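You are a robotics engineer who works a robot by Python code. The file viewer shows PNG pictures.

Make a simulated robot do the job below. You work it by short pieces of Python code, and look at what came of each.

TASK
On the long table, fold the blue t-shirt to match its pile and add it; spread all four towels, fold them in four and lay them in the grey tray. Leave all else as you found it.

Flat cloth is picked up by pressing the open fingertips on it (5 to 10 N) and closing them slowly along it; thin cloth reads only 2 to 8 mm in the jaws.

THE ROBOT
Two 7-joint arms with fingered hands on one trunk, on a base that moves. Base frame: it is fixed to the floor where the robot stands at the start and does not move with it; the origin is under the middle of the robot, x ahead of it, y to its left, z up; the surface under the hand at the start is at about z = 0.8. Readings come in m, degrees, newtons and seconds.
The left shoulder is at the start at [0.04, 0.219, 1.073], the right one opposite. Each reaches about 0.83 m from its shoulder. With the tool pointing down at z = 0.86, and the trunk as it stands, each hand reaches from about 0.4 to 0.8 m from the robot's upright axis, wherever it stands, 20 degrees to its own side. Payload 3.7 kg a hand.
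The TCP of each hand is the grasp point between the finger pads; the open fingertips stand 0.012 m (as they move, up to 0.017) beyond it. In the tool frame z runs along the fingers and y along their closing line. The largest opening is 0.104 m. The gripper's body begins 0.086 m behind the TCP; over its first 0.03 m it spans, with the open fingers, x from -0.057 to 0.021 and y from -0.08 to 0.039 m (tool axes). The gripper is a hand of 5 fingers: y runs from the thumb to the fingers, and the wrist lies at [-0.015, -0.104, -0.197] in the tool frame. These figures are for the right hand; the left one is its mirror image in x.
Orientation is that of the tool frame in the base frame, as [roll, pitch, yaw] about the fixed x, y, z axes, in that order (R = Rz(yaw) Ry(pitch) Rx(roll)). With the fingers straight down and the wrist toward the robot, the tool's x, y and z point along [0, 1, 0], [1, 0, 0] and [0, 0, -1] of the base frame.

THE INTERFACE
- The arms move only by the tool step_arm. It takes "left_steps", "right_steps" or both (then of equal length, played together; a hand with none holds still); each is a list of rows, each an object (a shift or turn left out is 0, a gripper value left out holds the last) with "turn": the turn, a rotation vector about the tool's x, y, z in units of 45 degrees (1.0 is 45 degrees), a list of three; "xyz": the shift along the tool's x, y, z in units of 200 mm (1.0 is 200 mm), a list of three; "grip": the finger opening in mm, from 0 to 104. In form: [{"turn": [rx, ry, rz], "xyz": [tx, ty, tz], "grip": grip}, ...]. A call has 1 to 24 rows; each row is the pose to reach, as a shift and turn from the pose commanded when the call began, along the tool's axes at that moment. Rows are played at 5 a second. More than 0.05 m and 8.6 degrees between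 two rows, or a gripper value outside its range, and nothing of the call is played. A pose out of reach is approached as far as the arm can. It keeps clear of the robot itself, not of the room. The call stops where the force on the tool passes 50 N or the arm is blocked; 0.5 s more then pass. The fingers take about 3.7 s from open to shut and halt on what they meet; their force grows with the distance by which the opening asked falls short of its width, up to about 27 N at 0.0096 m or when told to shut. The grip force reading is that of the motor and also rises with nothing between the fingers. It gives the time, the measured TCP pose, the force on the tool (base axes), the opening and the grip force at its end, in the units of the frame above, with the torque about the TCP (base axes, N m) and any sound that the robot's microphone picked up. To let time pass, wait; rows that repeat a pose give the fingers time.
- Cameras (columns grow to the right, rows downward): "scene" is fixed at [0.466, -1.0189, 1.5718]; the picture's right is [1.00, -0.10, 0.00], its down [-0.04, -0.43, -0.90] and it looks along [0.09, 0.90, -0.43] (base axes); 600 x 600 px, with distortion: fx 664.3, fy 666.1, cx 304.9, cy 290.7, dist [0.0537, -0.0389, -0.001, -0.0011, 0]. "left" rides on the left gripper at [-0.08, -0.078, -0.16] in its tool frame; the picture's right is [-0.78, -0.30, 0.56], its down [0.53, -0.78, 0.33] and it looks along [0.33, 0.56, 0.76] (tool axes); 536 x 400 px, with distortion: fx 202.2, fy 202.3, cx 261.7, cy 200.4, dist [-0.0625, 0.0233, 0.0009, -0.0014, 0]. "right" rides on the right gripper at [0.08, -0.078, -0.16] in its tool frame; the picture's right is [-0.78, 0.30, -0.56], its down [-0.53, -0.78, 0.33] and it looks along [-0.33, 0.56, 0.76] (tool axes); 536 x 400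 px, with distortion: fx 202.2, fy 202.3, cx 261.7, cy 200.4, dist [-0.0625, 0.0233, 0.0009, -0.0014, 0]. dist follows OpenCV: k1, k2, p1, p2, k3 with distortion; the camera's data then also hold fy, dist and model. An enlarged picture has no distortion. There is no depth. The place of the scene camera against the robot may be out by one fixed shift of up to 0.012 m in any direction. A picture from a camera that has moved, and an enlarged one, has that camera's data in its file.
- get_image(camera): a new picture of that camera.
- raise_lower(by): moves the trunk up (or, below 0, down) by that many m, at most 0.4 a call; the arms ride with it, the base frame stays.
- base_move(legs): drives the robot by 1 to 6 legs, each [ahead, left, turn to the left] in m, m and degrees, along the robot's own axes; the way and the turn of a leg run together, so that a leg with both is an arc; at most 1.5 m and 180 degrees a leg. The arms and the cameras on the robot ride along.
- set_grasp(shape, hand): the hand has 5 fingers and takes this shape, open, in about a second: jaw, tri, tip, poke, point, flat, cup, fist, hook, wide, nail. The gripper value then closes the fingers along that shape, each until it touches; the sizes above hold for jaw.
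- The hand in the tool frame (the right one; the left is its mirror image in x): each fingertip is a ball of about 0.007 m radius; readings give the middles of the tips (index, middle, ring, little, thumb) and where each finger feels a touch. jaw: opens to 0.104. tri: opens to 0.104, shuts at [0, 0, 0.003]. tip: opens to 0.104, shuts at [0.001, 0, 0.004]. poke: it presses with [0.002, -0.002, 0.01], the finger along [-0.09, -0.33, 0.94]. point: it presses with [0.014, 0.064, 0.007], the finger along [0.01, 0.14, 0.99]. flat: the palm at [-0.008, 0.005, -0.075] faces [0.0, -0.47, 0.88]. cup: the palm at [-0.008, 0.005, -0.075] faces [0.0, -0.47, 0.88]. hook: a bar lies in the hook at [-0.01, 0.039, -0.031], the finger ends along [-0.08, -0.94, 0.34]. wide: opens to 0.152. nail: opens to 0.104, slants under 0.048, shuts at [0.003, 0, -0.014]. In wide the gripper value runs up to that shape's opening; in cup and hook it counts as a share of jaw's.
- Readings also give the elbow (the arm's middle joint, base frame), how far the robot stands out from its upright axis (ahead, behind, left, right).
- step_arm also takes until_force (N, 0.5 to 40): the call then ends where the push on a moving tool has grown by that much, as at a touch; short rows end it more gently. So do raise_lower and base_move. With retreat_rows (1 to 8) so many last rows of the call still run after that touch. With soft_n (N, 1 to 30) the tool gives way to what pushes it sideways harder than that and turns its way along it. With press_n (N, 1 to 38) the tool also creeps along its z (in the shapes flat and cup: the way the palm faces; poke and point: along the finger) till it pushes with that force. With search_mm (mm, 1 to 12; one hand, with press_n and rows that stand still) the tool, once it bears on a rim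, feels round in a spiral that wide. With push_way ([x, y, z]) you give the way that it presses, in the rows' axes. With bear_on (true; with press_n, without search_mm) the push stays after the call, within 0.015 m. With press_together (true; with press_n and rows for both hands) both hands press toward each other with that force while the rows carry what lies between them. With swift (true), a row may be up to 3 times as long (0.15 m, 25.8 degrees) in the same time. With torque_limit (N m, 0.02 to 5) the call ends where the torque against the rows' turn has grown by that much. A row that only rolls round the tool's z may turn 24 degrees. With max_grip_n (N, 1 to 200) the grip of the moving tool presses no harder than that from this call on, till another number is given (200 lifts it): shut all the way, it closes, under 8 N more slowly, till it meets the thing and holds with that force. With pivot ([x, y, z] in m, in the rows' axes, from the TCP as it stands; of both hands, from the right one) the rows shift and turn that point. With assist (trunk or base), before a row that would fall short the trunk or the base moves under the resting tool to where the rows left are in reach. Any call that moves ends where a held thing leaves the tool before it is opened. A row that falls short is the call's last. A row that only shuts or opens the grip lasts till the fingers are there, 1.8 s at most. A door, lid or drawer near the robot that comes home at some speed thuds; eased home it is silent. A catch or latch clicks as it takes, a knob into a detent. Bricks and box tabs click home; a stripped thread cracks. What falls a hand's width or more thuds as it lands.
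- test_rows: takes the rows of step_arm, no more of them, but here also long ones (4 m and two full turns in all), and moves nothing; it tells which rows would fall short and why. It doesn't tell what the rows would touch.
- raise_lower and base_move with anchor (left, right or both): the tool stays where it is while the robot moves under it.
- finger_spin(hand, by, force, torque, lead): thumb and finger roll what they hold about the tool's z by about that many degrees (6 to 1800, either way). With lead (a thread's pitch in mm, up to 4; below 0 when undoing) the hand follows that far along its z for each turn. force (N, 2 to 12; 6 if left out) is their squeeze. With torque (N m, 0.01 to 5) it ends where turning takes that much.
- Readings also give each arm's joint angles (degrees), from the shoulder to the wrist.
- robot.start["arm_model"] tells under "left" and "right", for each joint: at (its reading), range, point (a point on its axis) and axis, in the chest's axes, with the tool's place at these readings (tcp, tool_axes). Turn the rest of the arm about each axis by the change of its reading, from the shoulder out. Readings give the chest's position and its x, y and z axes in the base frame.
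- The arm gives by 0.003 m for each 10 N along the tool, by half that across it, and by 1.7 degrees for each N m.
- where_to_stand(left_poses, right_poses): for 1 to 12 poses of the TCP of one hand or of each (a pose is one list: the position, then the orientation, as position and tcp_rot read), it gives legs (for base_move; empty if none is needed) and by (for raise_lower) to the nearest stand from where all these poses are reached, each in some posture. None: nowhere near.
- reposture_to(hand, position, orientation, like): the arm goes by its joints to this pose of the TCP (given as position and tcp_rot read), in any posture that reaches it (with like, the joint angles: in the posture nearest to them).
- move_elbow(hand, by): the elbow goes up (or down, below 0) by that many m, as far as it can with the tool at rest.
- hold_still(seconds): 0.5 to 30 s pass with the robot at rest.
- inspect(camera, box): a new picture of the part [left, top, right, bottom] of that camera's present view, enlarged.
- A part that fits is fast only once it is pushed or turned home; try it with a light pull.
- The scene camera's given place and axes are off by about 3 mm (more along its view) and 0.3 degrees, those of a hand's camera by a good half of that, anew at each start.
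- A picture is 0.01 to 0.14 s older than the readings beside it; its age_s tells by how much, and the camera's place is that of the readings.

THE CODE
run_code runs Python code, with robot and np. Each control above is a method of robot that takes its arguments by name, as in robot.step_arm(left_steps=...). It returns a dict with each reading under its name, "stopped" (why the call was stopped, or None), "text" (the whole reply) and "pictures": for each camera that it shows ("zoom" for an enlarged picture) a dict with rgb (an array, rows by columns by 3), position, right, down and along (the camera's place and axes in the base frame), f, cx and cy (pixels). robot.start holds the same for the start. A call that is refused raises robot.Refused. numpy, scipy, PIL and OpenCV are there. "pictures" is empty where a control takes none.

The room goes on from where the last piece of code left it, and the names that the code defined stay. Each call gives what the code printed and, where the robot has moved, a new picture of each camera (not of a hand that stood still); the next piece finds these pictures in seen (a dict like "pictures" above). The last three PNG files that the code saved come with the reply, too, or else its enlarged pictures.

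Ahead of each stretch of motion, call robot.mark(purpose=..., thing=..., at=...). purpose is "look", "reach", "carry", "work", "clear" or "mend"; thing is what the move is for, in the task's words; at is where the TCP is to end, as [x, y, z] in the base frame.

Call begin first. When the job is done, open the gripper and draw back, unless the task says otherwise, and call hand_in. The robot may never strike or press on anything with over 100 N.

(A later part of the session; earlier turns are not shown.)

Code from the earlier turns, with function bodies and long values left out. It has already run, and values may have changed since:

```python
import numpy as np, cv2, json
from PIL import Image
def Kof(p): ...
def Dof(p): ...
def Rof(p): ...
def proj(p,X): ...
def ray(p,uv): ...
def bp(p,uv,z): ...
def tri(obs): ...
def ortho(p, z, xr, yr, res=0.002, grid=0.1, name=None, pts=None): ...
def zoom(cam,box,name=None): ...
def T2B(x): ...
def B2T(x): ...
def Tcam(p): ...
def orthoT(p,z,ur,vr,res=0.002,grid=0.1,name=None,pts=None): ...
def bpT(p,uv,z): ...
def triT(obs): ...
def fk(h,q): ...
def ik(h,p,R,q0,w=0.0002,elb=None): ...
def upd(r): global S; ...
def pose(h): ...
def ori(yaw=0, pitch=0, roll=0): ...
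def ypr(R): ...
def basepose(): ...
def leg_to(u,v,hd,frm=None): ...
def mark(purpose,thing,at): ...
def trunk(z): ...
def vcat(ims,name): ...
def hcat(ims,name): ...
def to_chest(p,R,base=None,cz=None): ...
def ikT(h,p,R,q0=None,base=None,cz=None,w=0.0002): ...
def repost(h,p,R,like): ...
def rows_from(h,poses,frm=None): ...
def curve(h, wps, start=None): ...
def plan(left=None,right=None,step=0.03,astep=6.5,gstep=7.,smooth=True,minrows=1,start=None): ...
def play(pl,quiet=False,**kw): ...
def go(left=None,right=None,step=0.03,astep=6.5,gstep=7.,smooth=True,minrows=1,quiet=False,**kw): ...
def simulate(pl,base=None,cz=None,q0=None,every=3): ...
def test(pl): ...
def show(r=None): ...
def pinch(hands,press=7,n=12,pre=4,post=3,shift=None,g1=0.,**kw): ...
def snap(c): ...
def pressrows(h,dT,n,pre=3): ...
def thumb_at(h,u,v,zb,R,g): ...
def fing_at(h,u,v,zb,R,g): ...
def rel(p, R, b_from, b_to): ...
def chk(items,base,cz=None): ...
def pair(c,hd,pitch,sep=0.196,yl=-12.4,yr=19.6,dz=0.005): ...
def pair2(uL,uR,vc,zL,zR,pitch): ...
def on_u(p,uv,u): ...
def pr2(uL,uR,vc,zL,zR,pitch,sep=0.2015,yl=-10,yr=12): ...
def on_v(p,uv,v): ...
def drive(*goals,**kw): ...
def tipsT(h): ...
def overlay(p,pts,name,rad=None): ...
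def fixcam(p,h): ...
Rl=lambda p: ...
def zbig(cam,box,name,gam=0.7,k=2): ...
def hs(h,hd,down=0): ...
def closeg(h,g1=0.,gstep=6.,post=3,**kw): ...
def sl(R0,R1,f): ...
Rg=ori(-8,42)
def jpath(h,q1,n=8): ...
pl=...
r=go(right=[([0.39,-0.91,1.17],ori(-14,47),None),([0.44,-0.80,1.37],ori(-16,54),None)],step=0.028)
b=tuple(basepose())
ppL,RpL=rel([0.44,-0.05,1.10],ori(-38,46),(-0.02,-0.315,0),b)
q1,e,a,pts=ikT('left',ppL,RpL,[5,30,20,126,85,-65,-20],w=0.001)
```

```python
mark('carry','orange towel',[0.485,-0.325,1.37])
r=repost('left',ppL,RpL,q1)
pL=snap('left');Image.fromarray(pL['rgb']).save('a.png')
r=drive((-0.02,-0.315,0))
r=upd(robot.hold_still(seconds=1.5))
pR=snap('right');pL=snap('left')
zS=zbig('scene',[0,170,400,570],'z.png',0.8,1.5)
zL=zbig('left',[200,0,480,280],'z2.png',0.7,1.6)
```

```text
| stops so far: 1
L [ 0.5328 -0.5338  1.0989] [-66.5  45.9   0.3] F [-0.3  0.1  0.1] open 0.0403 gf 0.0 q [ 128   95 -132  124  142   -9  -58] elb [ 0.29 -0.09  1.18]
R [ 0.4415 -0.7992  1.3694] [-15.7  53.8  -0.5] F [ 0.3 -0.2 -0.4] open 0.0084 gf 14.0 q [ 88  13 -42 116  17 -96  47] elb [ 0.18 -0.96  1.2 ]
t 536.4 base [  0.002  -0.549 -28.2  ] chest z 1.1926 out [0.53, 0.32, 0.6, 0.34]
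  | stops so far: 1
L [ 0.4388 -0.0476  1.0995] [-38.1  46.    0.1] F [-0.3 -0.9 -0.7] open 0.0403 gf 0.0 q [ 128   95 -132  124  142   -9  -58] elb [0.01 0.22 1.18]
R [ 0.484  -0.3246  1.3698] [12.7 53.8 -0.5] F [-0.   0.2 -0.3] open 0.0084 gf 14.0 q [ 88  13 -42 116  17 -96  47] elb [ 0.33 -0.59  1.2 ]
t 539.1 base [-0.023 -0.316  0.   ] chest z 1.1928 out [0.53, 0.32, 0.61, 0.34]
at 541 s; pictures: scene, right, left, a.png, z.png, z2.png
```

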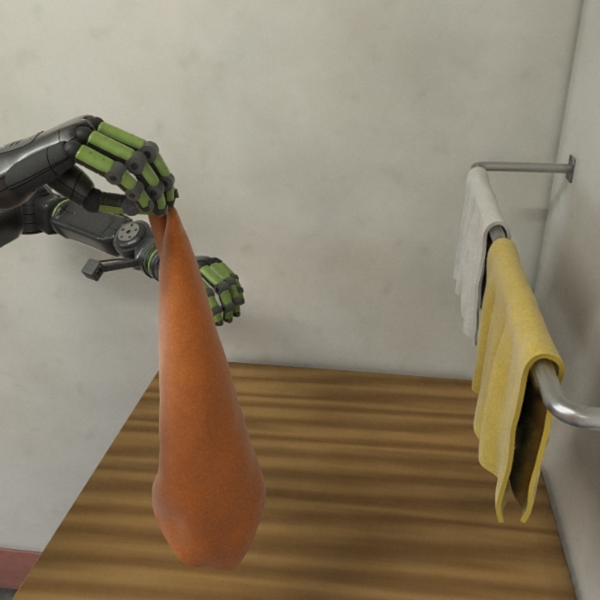

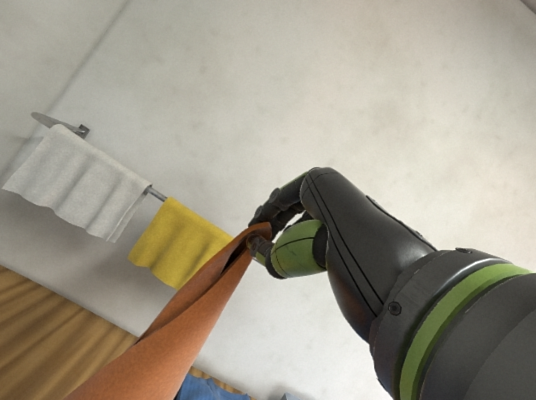

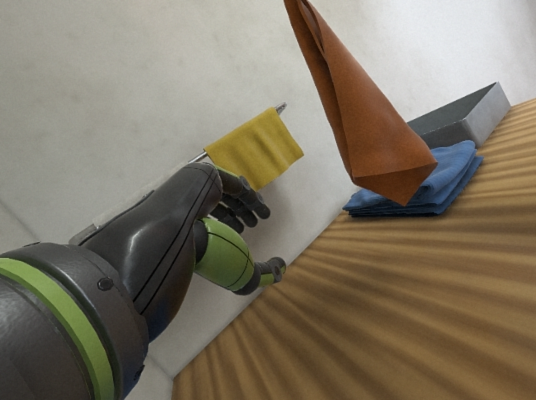

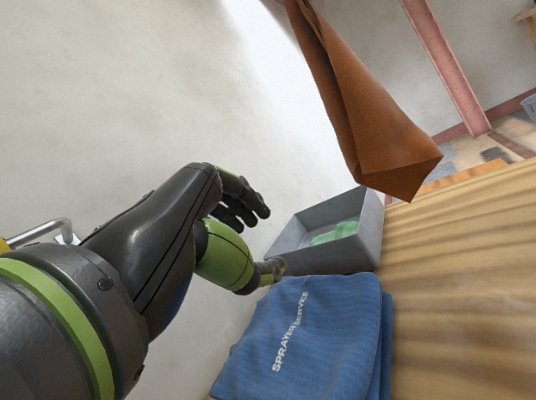

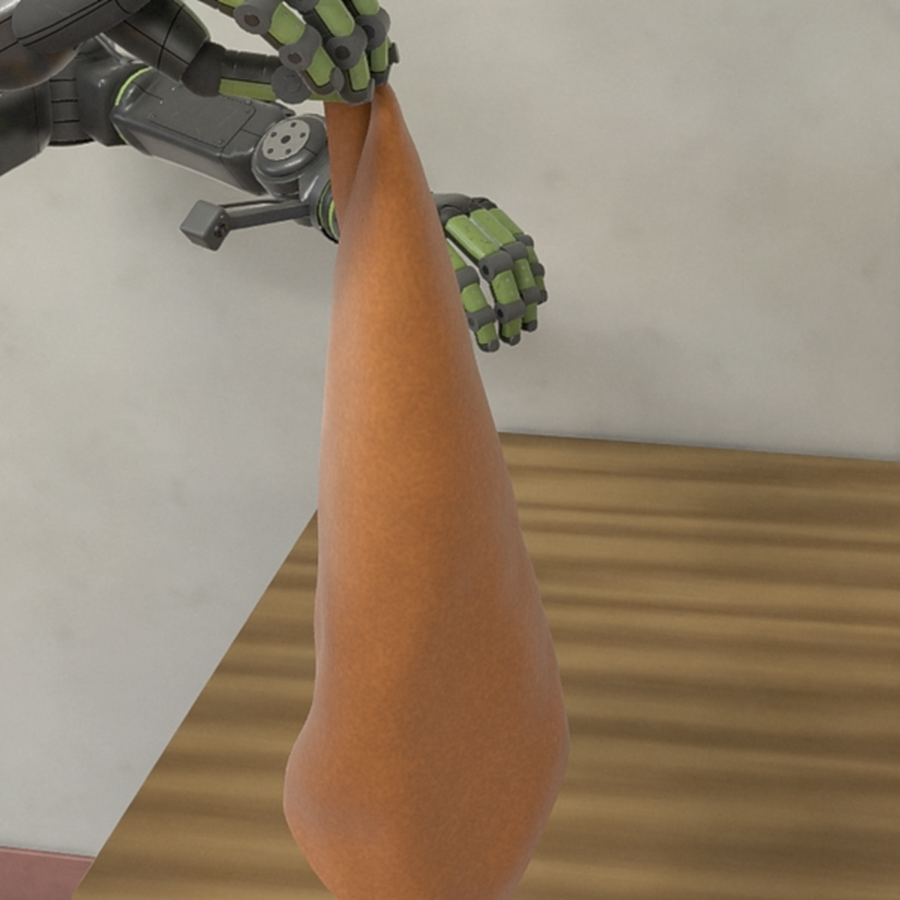

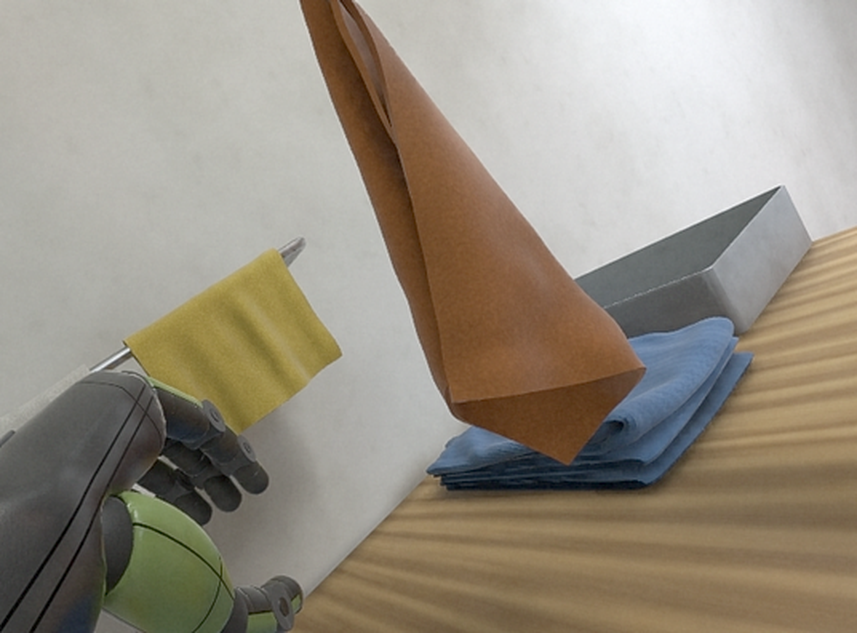

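```python
zL=zbig('left',[335,120,445,220],'z2.png',0.6,1.8)
zR=zbig('right',[40,210,290,400],'z.png',0.7,1.8)
for v in (-0.25,-0.28,-0.31): print(v,np.round(on_v(pL,np.array([[353,177],[438,162],[404,206]]),v),3))
```

```text
-0.25 [[ 0.52  -0.25   1.049]
 [ 0.396 -0.25   1.039]
 [ 0.465 -0.25   0.981]]
-0.28 [[ 0.553 -0.28   1.036]
 [ 0.413 -0.28   1.025]
 [ 0.491 -0.28   0.96 ]]
-0.31 [[ 0.586 -0.31   1.023]
 [ 0.43  -0.31   1.011]
 [ 0.517 -0.31   0.938]]
at 544 s; pictures: z2.png, z.png
```

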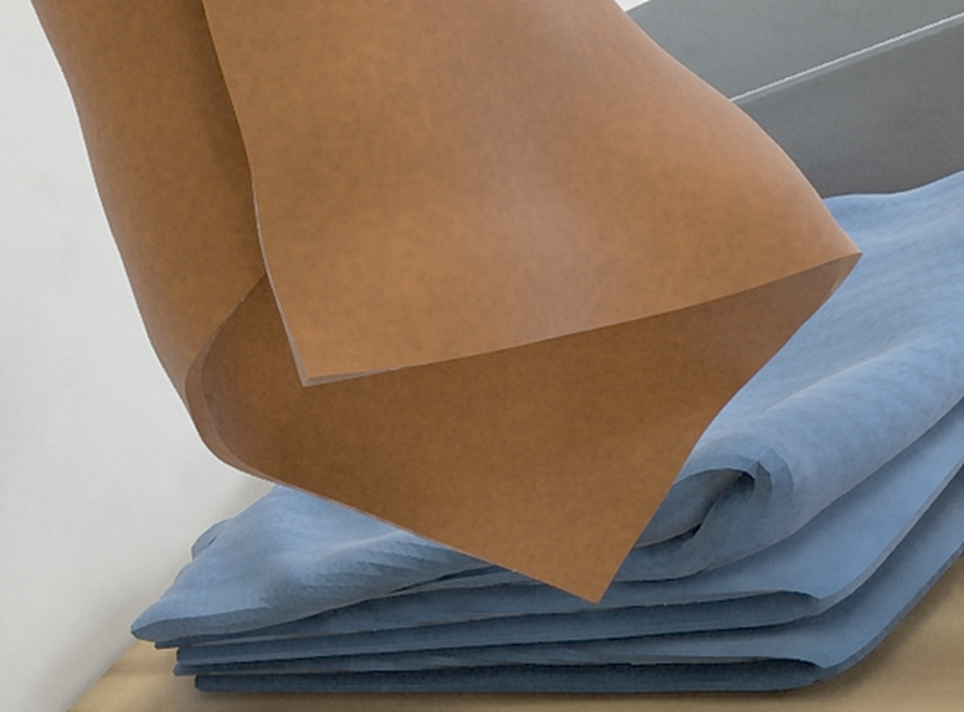

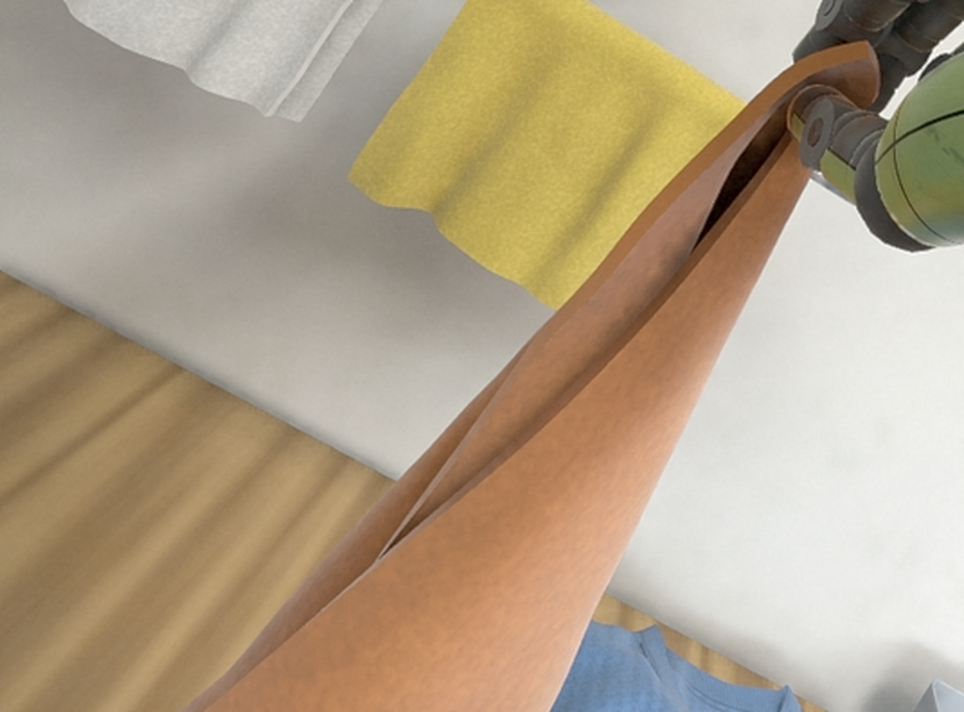

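```python
pl=plan(right=[([0.46,-0.335,1.40],ori(103,50),None)],astep=5)
simulate(pl,every=4);test(pl)
b=tuple(basepose())
def hs2(h,hd,up=0): return hs(h,hd,-up)
for hd,up in [(-70,25),(-60,25),(-75,10),(-60,10),(-70,0)]:
    R=hs2('left',hd,up);q,e,a,pts=ikT('left',np.array([0.39,-0.30,1.09]),R,[10,10,20,124,60,-60,50],w=0.0005);print(hd,up,np.round(q),np.round(pts[3],2),np.round(pts[5],2),round(e,3),round(a,1))
```

```text
r 0 [ 0.483 -0.326  1.37 ] [ 87  14 -41 116  19 -93  45] elb [ 0.33 -0.6   1.19] 
r 4 [ 0.479 -0.328  1.376] [ 83  18 -31 115  37 -80  35] elb [ 0.32 -0.62  1.17] 
r 8 [ 0.473 -0.33   1.384] [ 78  17 -19 103  66 -71   9] elb [ 0.32 -0.62  1.15] 
r 12 [ 0.466 -0.333  1.392] [ 81  10  -9  82  90 -81 -17] elb [ 0.33 -0.59  1.17] 
r 16 [ 0.462 -0.334  1.398] [ 88   5  -6  62 102 -93 -31] elb [ 0.33 -0.56  1.2 ] 
r 18 [ 0.46  -0.335  1.4  ] [ 92   4  -5  52 105 -98 -36] elb [ 0.33 -0.55  1.22] 
every row is in reach
right fingertips at the last pose, as now bent (base frame): [[0.362, -0.423, 1.407], [0.379, -0.425, 1.406], [0.395, -0.43, 1.405], [0.41, -0.439, 1.414], [0.366, -0.436, 1.398]]
-70 25 [-15. -15.  -9. 128.  71. -31.  29.] [-0.04 -0.18  0.89] [ 0.23 -0.17  0.99] 0.0 0.0
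-60 25 [-18. -12. -18. 129.  58. -13.  35.] [-0.06 -0.17  0.89] [ 0.21 -0.2   0.99] 0.0 0.0
-75 10 [ -8. -12.  -5. 135.  50. -48.  48.] [-0.01 -0.16  0.88] [ 0.24 -0.14  1.04] 0.0 0.0
-60 10 [-19. -23. -13. 138.  32. -38.  45.] [-0.06 -0.22  0.91] [ 0.2  -0.19  1.04] 0.0 0.0
-70 0 [ -7. -15.  -8. 141.  31. -58.  54.] [ 0.   -0.18  0.89] [ 0.22 -0.15  1.07] 0.0 0.0
at 546 s; pictures: scene
```

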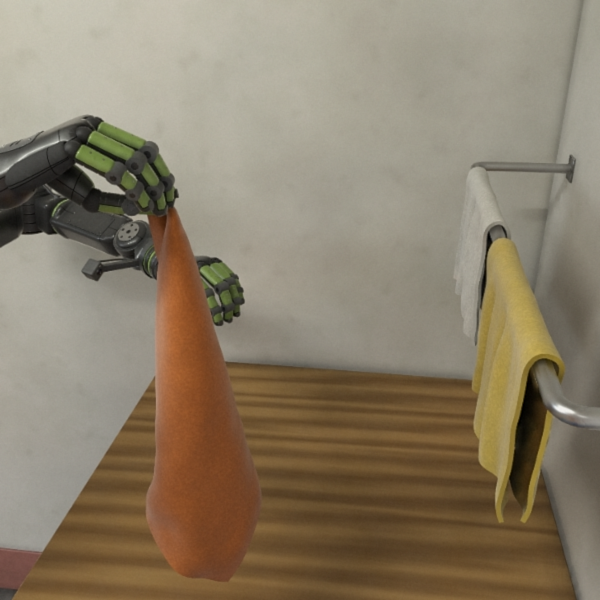

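```python
mark('work','orange towel',[0.475,-0.265,1.385])
r=go(right=[([0.475,-0.265,1.385],ori(103,50),None)],astep=4.5)
ppL=np.array([0.385,-0.125,1.05]);RpL=hs2('left',-75,12)
q1,e,a,pts=ikT('left',ppL,RpL,[-8,15,0,130,60,-50,45],w=0.001);print(np.round(q1),e,a)
jpath('left',q1,8)
r=upd(robot.hold_still(seconds=1.0))
zL1=zbig('left',[250,60,470,280],'z2.png',0.7,1.6)
```

```text
| stops so far: 1
L [ 0.439  -0.0481  1.0992] [-38.1  45.9   0.1] F [-0.1 -0.   0. ] open 0.0403 gf 0.3 q [ 128   95 -132  124  142   -9  -58] elb [0.01 0.22 1.18]
R [ 0.4744 -0.2652  1.3851] [103.1  50.2  -0. ] F [ 1.6 -0.1  1.1] open 0.007 gf 14.2 q [ 93   2 -20  49 113 -88 -42] elb [ 0.33 -0.54  1.23]
t 550.6 base [-0.023 -0.316  0.   ] chest z 1.1928 out [0.61, 0.32, 0.6, 0.29]
[-11.   8.  22. 124.  94. -52.  33.] 4.1714220500036996e-06 0.001968744079885329
0.0 [ 0.438 -0.053  1.1  ] z [ 0.56 -0.44 -0.7 ] elb [0.02 0.22 1.17] wr [0.28 0.09 1.16]
0.12 [ 0.426 -0.121  1.102] z [ 0.4  -0.5  -0.77] elb [0.07 0.22 1.2 ] wr [0.31 0.05 1.19]
0.25 [ 0.399 -0.202  1.099] z [ 0.2  -0.57 -0.8 ] elb [0.13 0.2  1.2 ] wr [ 0.33 -0.01  1.19]
0.38 [ 0.363 -0.274  1.106] z [-0.01 -0.66 -0.75] elb [0.18 0.18 1.16] wr [ 0.34 -0.07  1.19]
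0.5 [ 0.332 -0.32   1.13 ] z [-0.18 -0.76 -0.63] elb [0.2  0.14 1.09] wr [ 0.34 -0.1   1.18]
0.62 [ 0.326 -0.329  1.16 ] z [-0.27 -0.86 -0.42] elb [0.19 0.1  1.02] wr [ 0.34 -0.11  1.16]
0.75 [ 0.349 -0.296  1.172] z [-0.25 -0.95 -0.16] elb [0.15 0.06 0.95] wr [ 0.33 -0.08  1.13]
0.88 [ 0.382 -0.225  1.138] z [-0.07 -0.99  0.08] elb [0.07 0.01 0.9 ] wr [ 0.3  -0.03  1.07]
1.0 [ 0.385 -0.125  1.05 ] z [ 0.25 -0.94  0.21] elb [-0.03 -0.04  0.88] wr [0.23 0.03 0.99]
at 552 s; pictures: scene, right, z2.png
```

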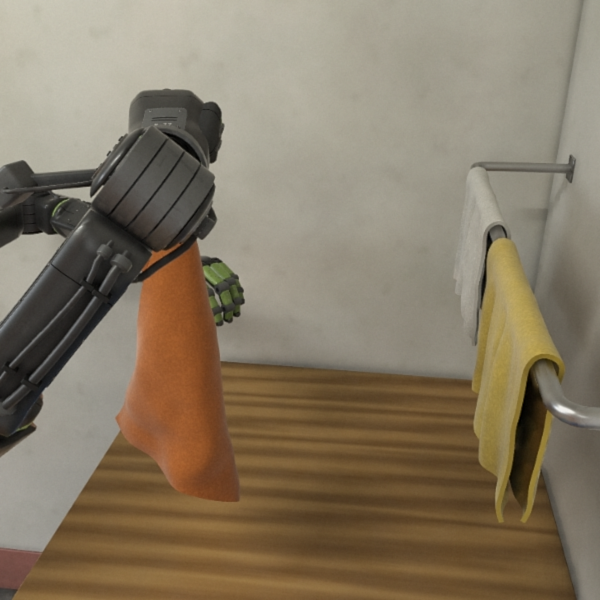

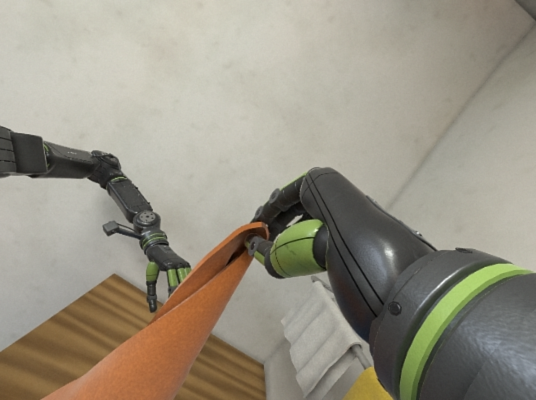

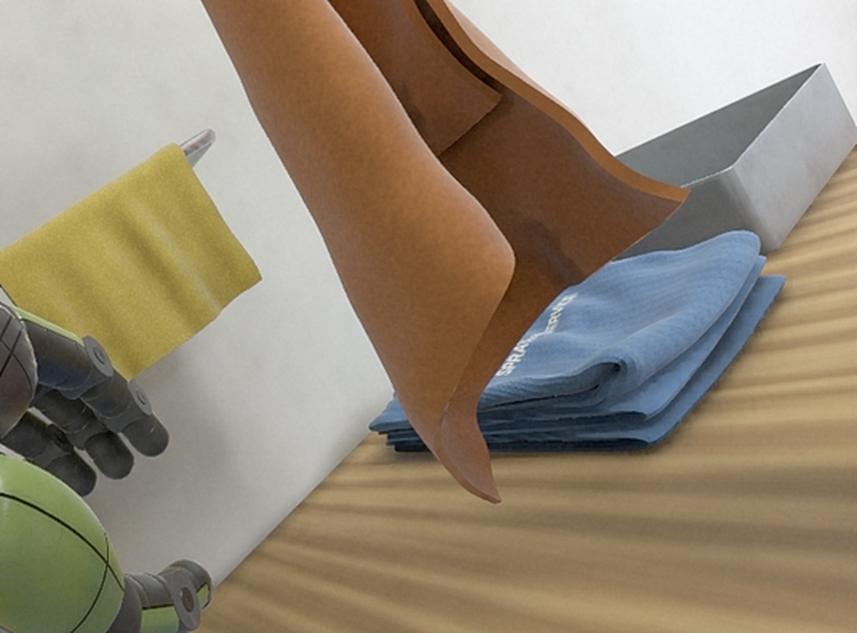

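```python
zS=zbig('scene',[90,340,270,520],'z.png',0.8,1.4);zL1=zbig('left',[350,70,450,170],'z2.png',0.7,1.6)
```

```text
at 552 s; pictures: z.png, z2.png
```

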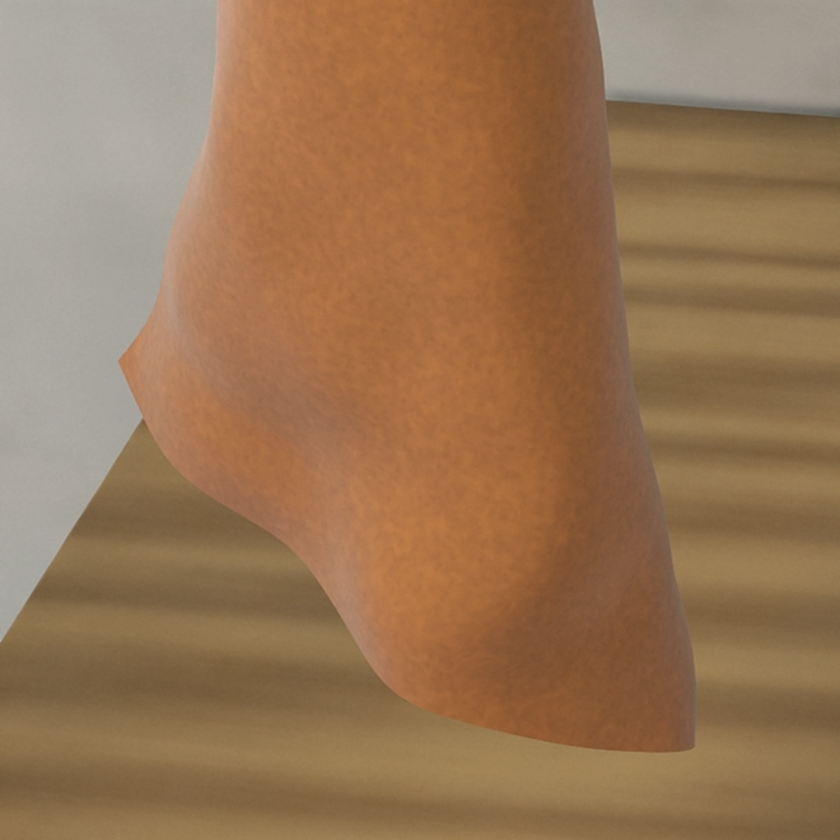

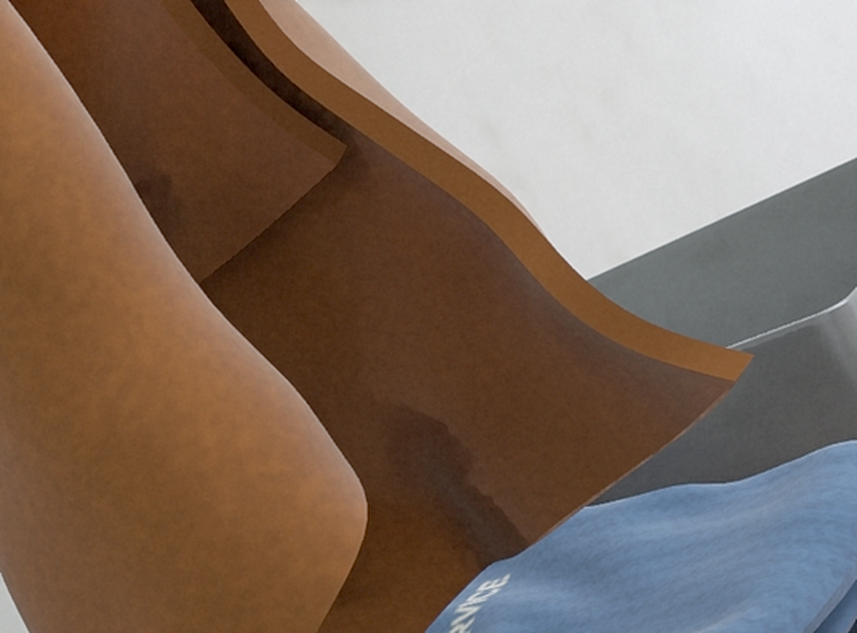

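```python
zSl=fixcam(zS,'left')
A,e=triT([(zSl,np.array([119,361])/1.4),(zL1,np.array([750,356])/1.6)]);print(A,e)
def match(p1,uv1,p2,poly,n=40):
    best=None;poly=np.array(poly,float)
    for i in range(len(poly)-1):
        for f in np.linspace(0,1,n):
            X,e=triT([(p1,np.array(uv1)),(p2,poly[i]*(1-f)+poly[i+1]*f)])
            if best is None or e[0]<best[1]: best=(X,e[0])
    return best
poly=np.array([[119,361],[145,420],[185,478],[240,512],[290,542],[330,600],[385,685]])/1.4
for uv in [(660,449),(580,510),(490,565)]: print(match(zL1,np.array(uv)/1.6,zSl,poly))
print('edge1',np.round(on_v(zL1,np.array([[660,330],[585,282],[480,180],[330,65]])/1.6,A[1]-0.003),3))
for hd,up in [(-75,10),(-75,-10),(-90,0)]:
    R=hs2('left',hd,up);pl=plan(left=[(A-R[:,2]*0.05,R,34)]);print(hd,up);simulate(pl,every=5);test(pl)
```

```text
[ 0.3697 -0.248   1.0743] [0.0002, 0.0002]
(array([ 0.3985, -0.2716,  1.0553]), 0.0)
(array([ 0.4174, -0.2751,  1.0466]), 0.0)
(array([ 0.458 , -0.3056,  1.0272]), 0.0009)
edge1 [[ 0.379 -0.251  1.083]
 [ 0.385 -0.251  1.096]
 [ 0.39  -0.251  1.12 ]
 [ 0.4   -0.251  1.15 ]]
-75 10
l 0 [ 0.436 -0.054  1.098] [ 130   95 -135  124  147   -9  -60] elb [0.02 0.22 1.17] 
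l 5 [ 0.414 -0.095  1.089] [ 137   97 -147  129  164   -5  -55] elb [0.01 0.22 1.16] ERR 0.007 2.3
l 10 [ 0.382 -0.154  1.076] [ 114   82 -147  133   94   33   43] elb [0.07 0.22 1.2 ] 
l 15 [ 0.36  -0.195  1.067] [  96   69 -143  136  103   55   51] elb [0.14 0.2  1.19] 
l 16 [ 0.357 -0.2    1.066] [  93   67 -142  137  104   58   53] elb [0.15 0.19 1.18] 
left hand would fall short: row 5, 6, 7, 8, 9, 10, 11, 12, 13, 14, 15, 16, 17 (row 5: joint 3, 5 at its end (1 is at the shoulder); short by 0.011 m and 6.0 degrees; another posture of the arm reaches the last pose; with assist the robot looks for a place from which the rows are in reach)
left fingertips at the last pose, as now bent (base frame): [[0.326, -0.282, 1.073], [0.326, -0.285, 1.056], [0.326, -0.285, 1.04], [0.328, -0.275, 1.022], [0.271, -0.283, 1.067]]
-75 -10
l 0 [ 0.435 -0.055  1.098] [ 126   95 -131  125  142   -8  -54] elb [0.02 0.22 1.17] 
l 5 [ 0.406 -0.11   1.093] [ 105   93 -117  133  164    3  -48] elb [0.02 0.22 1.18] 
l 10 [ 0.37  -0.176  1.086] [  94   86 -116  143  150   22   -3] elb [0.06 0.22 1.19] 
l 13 [ 0.357 -0.2    1.083] [ 105   80 -134  144  139   29   19] elb [0.09 0.21 1.2 ] ERR 0.006 1.7
left hand would fall short: row 12, 13, 14 (row 12: joint 4 at its end (1 is at the shoulder); short by 0.004 m and 1.0 degrees; the last pose is in reach with the trunk moved by -0.25 m; with assist the robot looks for a place from which the rows are in reach)
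left fingertips at the last pose, as now bent (base frame): [[0.326, -0.284, 1.089], [0.326, -0.281, 1.072], [0.326, -0.275, 1.057], [0.327, -0.26, 1.043], [0.271, -0.283, 1.083]]
-90 0
l 0 [ 0.436 -0.054  1.098] [ 128   95 -133  124  145  -10  -57] elb [0.02 0.22 1.17] 
l 5 [ 0.416 -0.099  1.091] [ 138   92 -147  125  164   -9  -51] elb [0.03 0.22 1.18] 
l 10 [ 0.388 -0.159  1.081] [  9  79 -24 128 164  -9 -26] elb [0.05 0.21 1.13] 
l 15 [ 0.37  -0.198  1.074] [  8  70 -28 130 164  -7 -12] elb [0.05 0.2  1.08] 
left hand would fall short: row 6, 7, 8, 9, 10, 11, 12, 13, 14, 15, 16 (row 6: joint 3, 5 at its end (1 is at the shoulder); short by 0.006 m and 3.0 degrees; another posture of the arm reaches the last pose; with assist the robot looks for a place from which the rows are in reach)
left fingertips at the last pose, as now bent (base frame): [[0.337, -0.291, 1.081], [0.337, -0.291, 1.064], [0.338, -0.288, 1.048], [0.343, -0.276, 1.032], [0.284, -0.277, 1.075]]
at 552 s; pictures: scene
```

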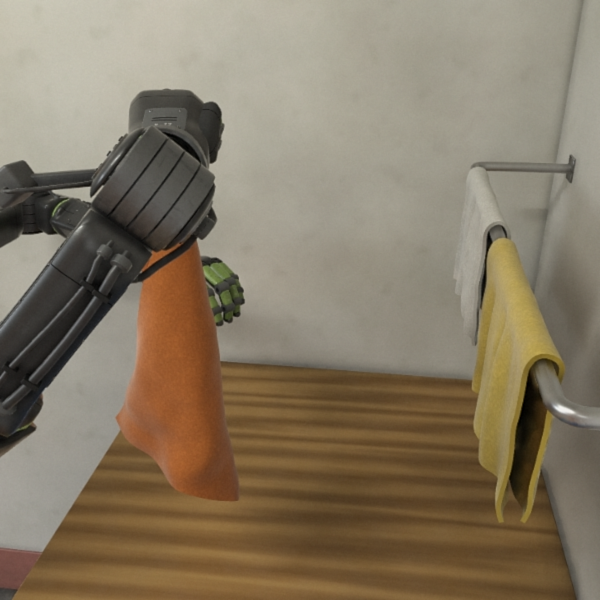

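```python
for pp_,R_,lk in [([0.46,-0.03,1.07],ori(-38,40),[5,45,10,120,95,-50,-30]),([0.46,0.0,1.04],hs2('left',-60,-10),[0,40,10,120,95,-40,10]),([0.47,0.02,1.05],ori(-30,35),[10,55,-5,120,95,-45,-20])]:
    q1,e,a,pts=ikT('left',np.array(pp_),R_,lk,w=0.001);print(np.round(q1),round(e,3),round(a,1));jpath('left',q1,4)
```

```text
[  7.  52.  14. 116.  90. -51. -25.] 0.0 0.0
0.0 [ 0.438 -0.053  1.101] z [ 0.57 -0.44 -0.69] elb [0.02 0.22 1.17] wr [0.28 0.09 1.16]
0.25 [ 0.437 -0.109  1.113] z [ 0.49 -0.41 -0.77] elb [0.07 0.22 1.2 ] wr [0.31 0.05 1.2 ]
0.5 [ 0.437 -0.162  1.119] z [ 0.44 -0.45 -0.78] elb [0.12 0.2  1.16] wr [0.34 0.01 1.22]
0.75 [ 0.452 -0.149  1.119] z [ 0.46 -0.48 -0.75] elb [0.12 0.18 1.08] wr [0.34 0.03 1.2 ]
1.0 [ 0.46 -0.03  1.07] z [ 0.51 -0.4  -0.77] elb [0.06 0.16 1.  ] wr [0.31 0.11 1.15]
[ -7.  36.  23. 116.  78. -42.  51.] 0.0 0.0
0.0 [ 0.438 -0.053  1.101] z [ 0.57 -0.44 -0.69] elb [0.02 0.22 1.17] wr [0.28 0.09 1.16]
0.25 [ 0.434 -0.14   1.112] z [ 0.34 -0.54 -0.77] elb [0.09 0.21 1.2 ] wr [0.32 0.03 1.2 ]
0.5 [ 0.426 -0.22   1.127] z [ 0.12 -0.72 -0.69] elb [0.15 0.19 1.13] wr [ 0.35 -0.02  1.19]
0.75 [ 0.453 -0.189  1.134] z [ 0.12 -0.91 -0.4 ] elb [0.13 0.15 1.02] wr [0.35 0.01 1.15]
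1.0 [0.46 0.   1.04] z [ 0.49 -0.85 -0.17] elb [0.   0.1  0.94] wr [0.27 0.12 1.06]
[  1.  60.  14. 113.  87. -45. -20.] 0.0 0.0
0.0 [ 0.438 -0.053  1.101] z [ 0.57 -0.44 -0.69] elb [0.02 0.22 1.17] wr [0.28 0.09 1.16]
0.25 [ 0.444 -0.087  1.107] z [ 0.51 -0.39 -0.77] elb [0.06 0.22 1.19] wr [0.31 0.07 1.2 ]
0.5 [ 0.454 -0.121  1.106] z [ 0.47 -0.4  -0.79] elb [0.1  0.21 1.16] wr [0.34 0.04 1.2 ]
0.75 [ 0.471 -0.098  1.096] z [ 0.48 -0.4  -0.78] elb [0.1 0.2 1.1] wr [0.34 0.06 1.19]
1.0 [0.47 0.02 1.05] z [ 0.5  -0.29 -0.82] elb [0.04 0.18 1.04] wr [0.31 0.13 1.15]
at 552 s; pictures: none, as the robot has not moved
```

```python
pp_=np.array([0.465,-0.01,1.07]);R_=ori(-38,40)
q1,e,a,pts=ikT('left',pp_,R_,[5,50,10,118,92,-50,-28],w=0.001);print(np.round(q1))
mark('reach','orange towel',[0.44,-0.2,1.07])
r=repost('left',pp_,R_,q1)
```

```text
[  7.  53.  15. 113.  94. -52. -29.]
  | stops so far: 1
L [ 0.4648 -0.0098  1.0701] [-38.1  40.1  -0.3] F [-0.3 -0.1  0.2] open 0.0403 gf 0.1 q [  2  65  10 113 104 -39 -32] elb [0.04 0.19 1.06]
R [ 0.4752 -0.2648  1.3854] [103.   50.1  -0. ] F [ 1.5 -0.2  1.3] open 0.007 gf 14.0 q [ 93   3 -21  48 114 -87 -42] elb [ 0.33 -0.54  1.23]
t 556.6 base [-0.023 -0.316  0.   ] chest z 1.1919 out [0.61, 0.32, 0.58, 0.29]
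at 557 s; pictures: scene, left
```

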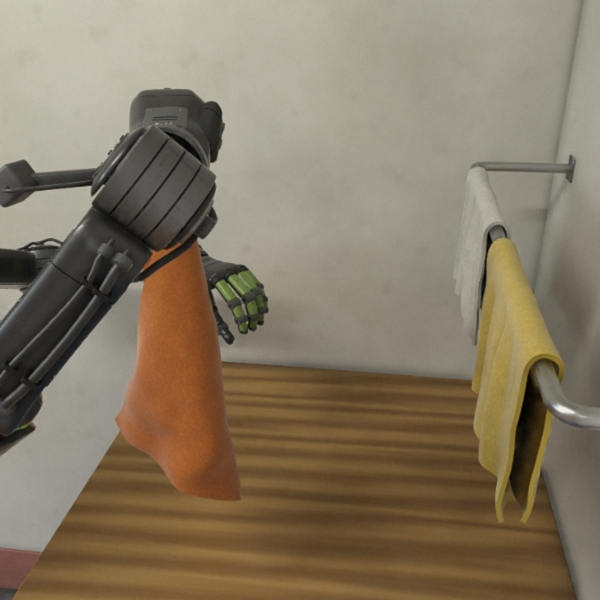

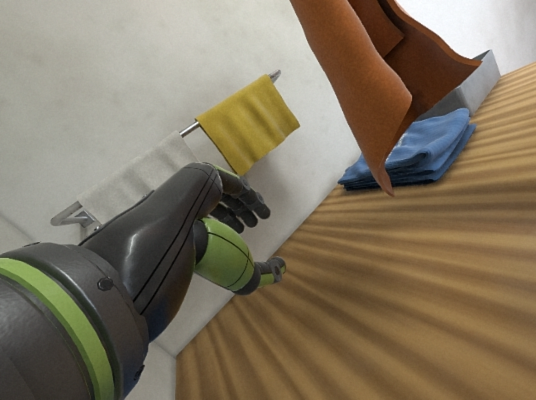

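```python
RgL=hs2('left',-68,0)
pl=plan(left=[([0.408,-0.165,1.078],RgL,34)],right=[([0.52,-0.27,1.385],ori(82,50),None)],astep=5)
simulate(pl,every=4);test(pl)
```

```text
l 0 [ 0.463 -0.015  1.07 ] [  1  64  10 113 104 -38 -30] elb [0.04 0.19 1.06] 
l 4 [ 0.453 -0.042  1.072] [ -2  64  10 116 104 -32 -15] elb [0.03 0.19 1.06] 
l 8 [ 0.438 -0.082  1.074] [ -7  66   5 122 101 -19  10] elb [0.02 0.2  1.06] 
l 12 [ 0.423 -0.124  1.076] [  1  79 -20 129 128   9   9] elb [0.04 0.22 1.13] 
l 16 [ 0.412 -0.154  1.077] [  7  74 -30 134 141  19   6] elb [0.05 0.21 1.1 ] 
l 18 [ 0.408 -0.165  1.078] [  8  72 -32 136 145  22   6] elb [0.05 0.2  1.09] 
r 0 [ 0.477 -0.265  1.385] [ 94   2 -21  47 113 -87 -43] elb [ 0.33 -0.54  1.23] 
r 4 [ 0.485 -0.266  1.385] [ 93   3 -21  50 111 -84 -41] elb [ 0.33 -0.54  1.23] 
r 8 [ 0.496 -0.267  1.385] [ 91   5 -21  54 107 -80 -38] elb [ 0.33 -0.55  1.22] 
r 12 [ 0.508 -0.269  1.385] [ 90   6 -22  58 103 -76 -34] elb [ 0.33 -0.56  1.21] 
r 16 [ 0.517 -0.27   1.385] [ 89   7 -23  61 101 -73 -32] elb [ 0.33 -0.56  1.21] 
r 18 [ 0.52  -0.27   1.385] [ 89   7 -23  62  99 -72 -30] elb [ 0.33 -0.57  1.21] 
every row is in reach
left fingertips at the last pose, as now bent (base frame): [[0.385, -0.258, 1.083], [0.385, -0.258, 1.066], [0.385, -0.255, 1.05], [0.385, -0.241, 1.034], [0.331, -0.265, 1.077]]
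right fingertips at the last pose, as now bent (base frame): [[0.439, -0.373, 1.391], [0.454, -0.383, 1.39], [0.468, -0.392, 1.389], [0.479, -0.405, 1.399], [0.437, -0.385, 1.382]]
at 557 s; pictures: scene
```

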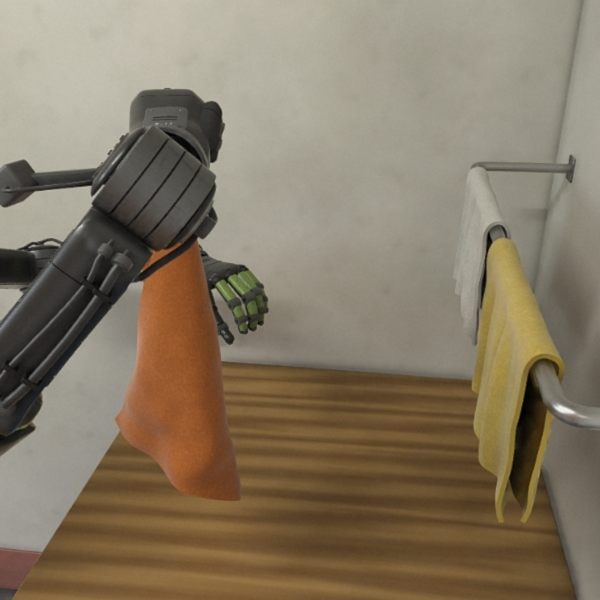

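```python
r=upd(robot.move_elbow(hand='left',by=-0.13))
pl=plan(left=[([0.408,-0.165,1.078],RgL,34)],right=[([0.52,-0.27,1.385],ori(82,50),None)],astep=5)
simulate({'left':pl['left']},every=6)
r=play(pl); r=upd(robot.hold_still(seconds=1.0))
zS=zbig('scene',[110,330,290,510],'z.png',0.8,1.4);zL1=zbig('left',[220,140,380,300],'z2.png',0.7,1.6)
```

```text
l 0 [ 0.463 -0.014  1.07 ] [ 21  24  29 113  76 -84 -30] elb [0.13 0.04 0.93] 
l 6 [ 0.446 -0.06   1.072] [ 18  15  31 119  73 -83  -6] elb [ 0.13 -0.    0.91] 
l 12 [ 0.423 -0.124  1.076] [  9   0  29 129  66 -77  26] elb [ 0.09 -0.08  0.88] 
l 18 [ 0.408 -0.165  1.078] [  3 -13  26 136  58 -74  44] elb [ 0.05 -0.16  0.88] 
  | stops so far: 1
L [ 0.4088 -0.1661  1.0791] [ 22.3  -0.2 -90.1] F [-0.5 -0.6 -1.1] open 0.035 gf 0.1 q [ -6  12  11 137  58 -50  62] elb [ 0.   -0.02  0.88]
R [ 0.5195 -0.2704  1.3852] [81.9 50.   0.2] F [ 1.4 -0.2  1.2] open 0.007 gf 14.1 q [ 89   9 -25  63 101 -71 -30] elb [ 0.33 -0.57  1.21]
t 563.4 base [-0.023 -0.316  0.   ] chest z 1.1925 out [0.59, 0.32, 0.35, 0.33]
at 565 s; pictures: scene, right, left, z.png, z2.png
```

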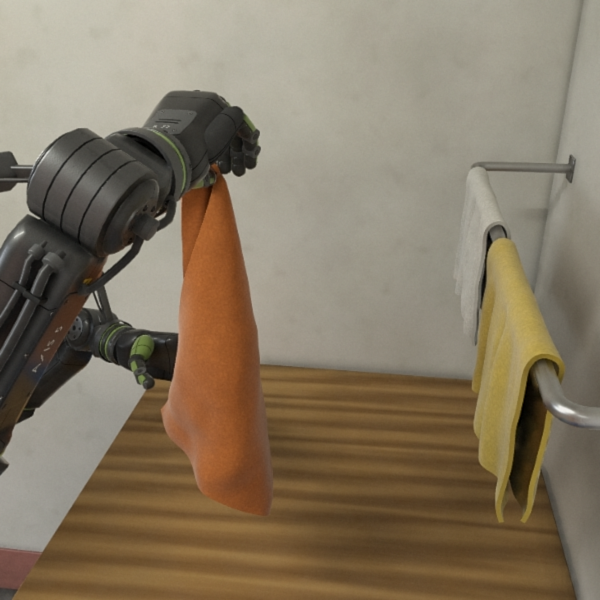

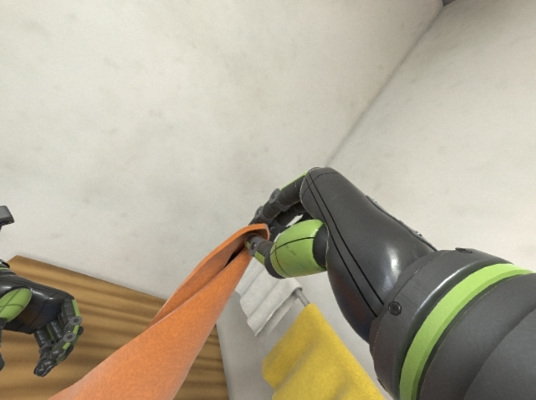

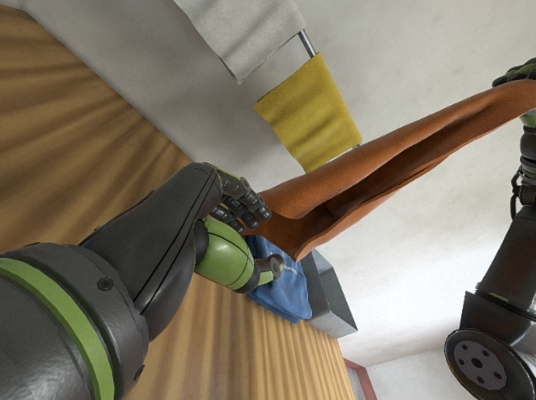

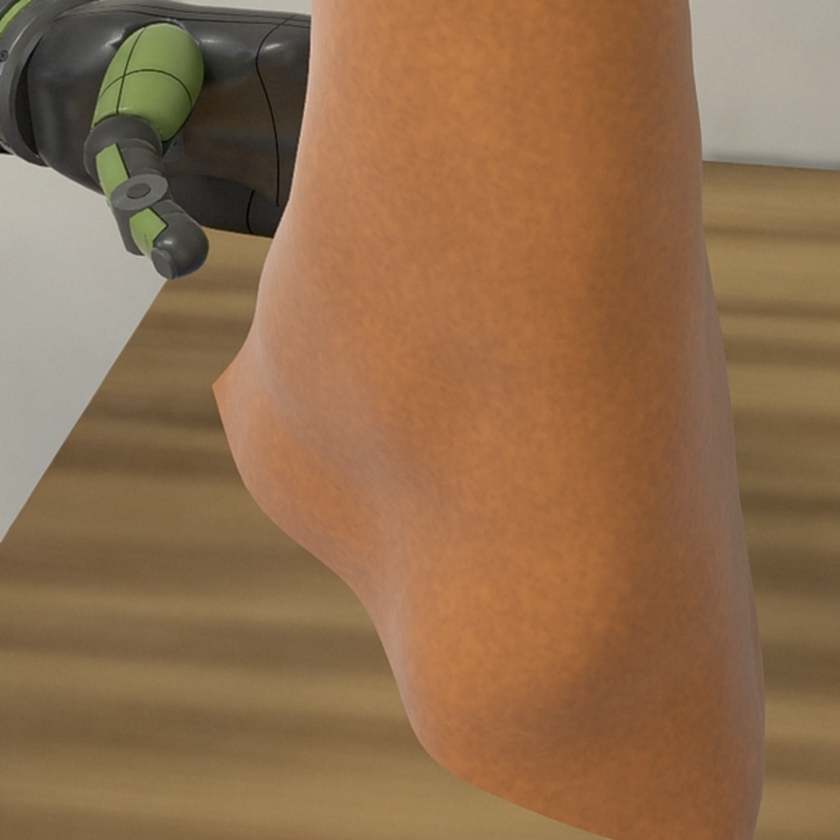

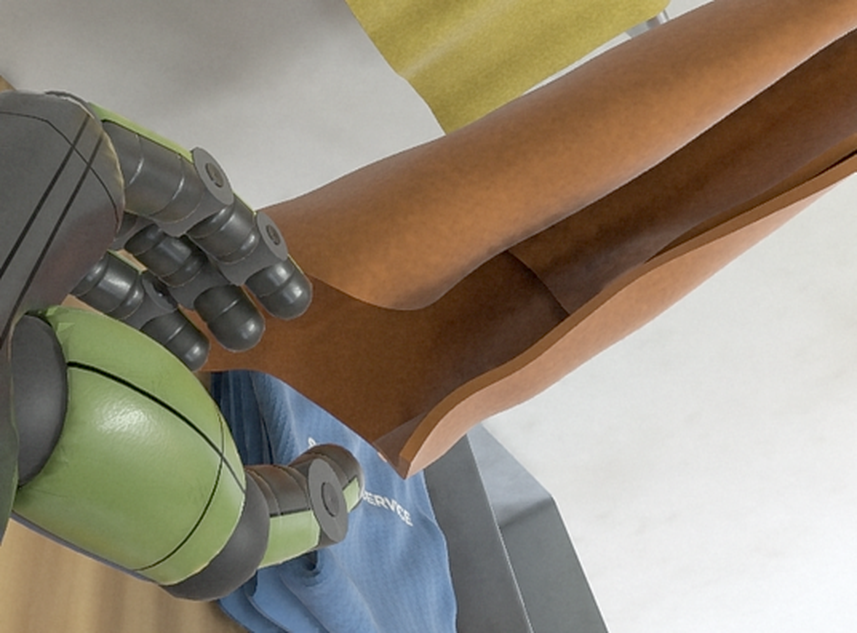

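```python
zSl=fixcam(zS,'left')
A,e=triT([(zSl,np.array([212,386])/1.4),(zL1,np.array([404,478])/1.6)]);print(A,e)
poly=np.array([[212,386],[228,440],[248,493],[300,543],[350,585],[385,650]])/1.4
for uv in [(370,445),(330,410),(280,378)]: print(match(zL1,np.array(uv)/1.6,zSl,poly))
pLc=pose('left');print('A in tool',np.round(pLc[1].T@(A-pLc[0]),3))
```

```text
[ 0.4155 -0.2289  1.073 ] [0.0018, 0.0018]
(array([ 0.4765, -0.2811,  1.0368]), 0.0028)
(array([ 0.4659, -0.2523,  1.0376]), 0.0106)
(array([ 0.4652, -0.2337,  1.0289]), 0.0178)
A in tool [ 0.006 -0.018  0.061]
at 565 s; pictures: none, as the robot has not moved
```

```python
RgL=hs2('left',-64,3)
mark('reach','orange towel',[0.431,-0.248,1.079])
r=go(left=[([0.408,-0.205,1.077],RgL,36),([0.431,-0.248,1.079],RgL,36)],step=0.012)
zS=zbig('scene',[110,350,230,470],'z.png',0.8,1.2);zL1=zbig('left',[220,170,340,290],'z2.png',0.7,1.4)
```

```text
| stops so far: 1
L [ 0.4303 -0.2486  1.0789] [ 25.7  -0.3 -93.1] F [-0.3 -0.7 -0.9] open 0.0353 gf 0.1 q [ -2   9 -11 135  26 -39  82] elb [ 0.02 -0.05  0.88]
R [ 0.5198 -0.2705  1.385 ] [81.9 50.   0.2] F [ 1.1 -0.2  0.8] open 0.007 gf 13.9 q [ 89   9 -25  63 101 -71 -30] elb [ 0.33 -0.57  1.21]
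t 567.1 base [-0.023 -0.316  0.   ] chest z 1.1927 out [0.6, 0.32, 0.33, 0.33]
at 567 s; pictures: scene, left, z.png, z2.png
```

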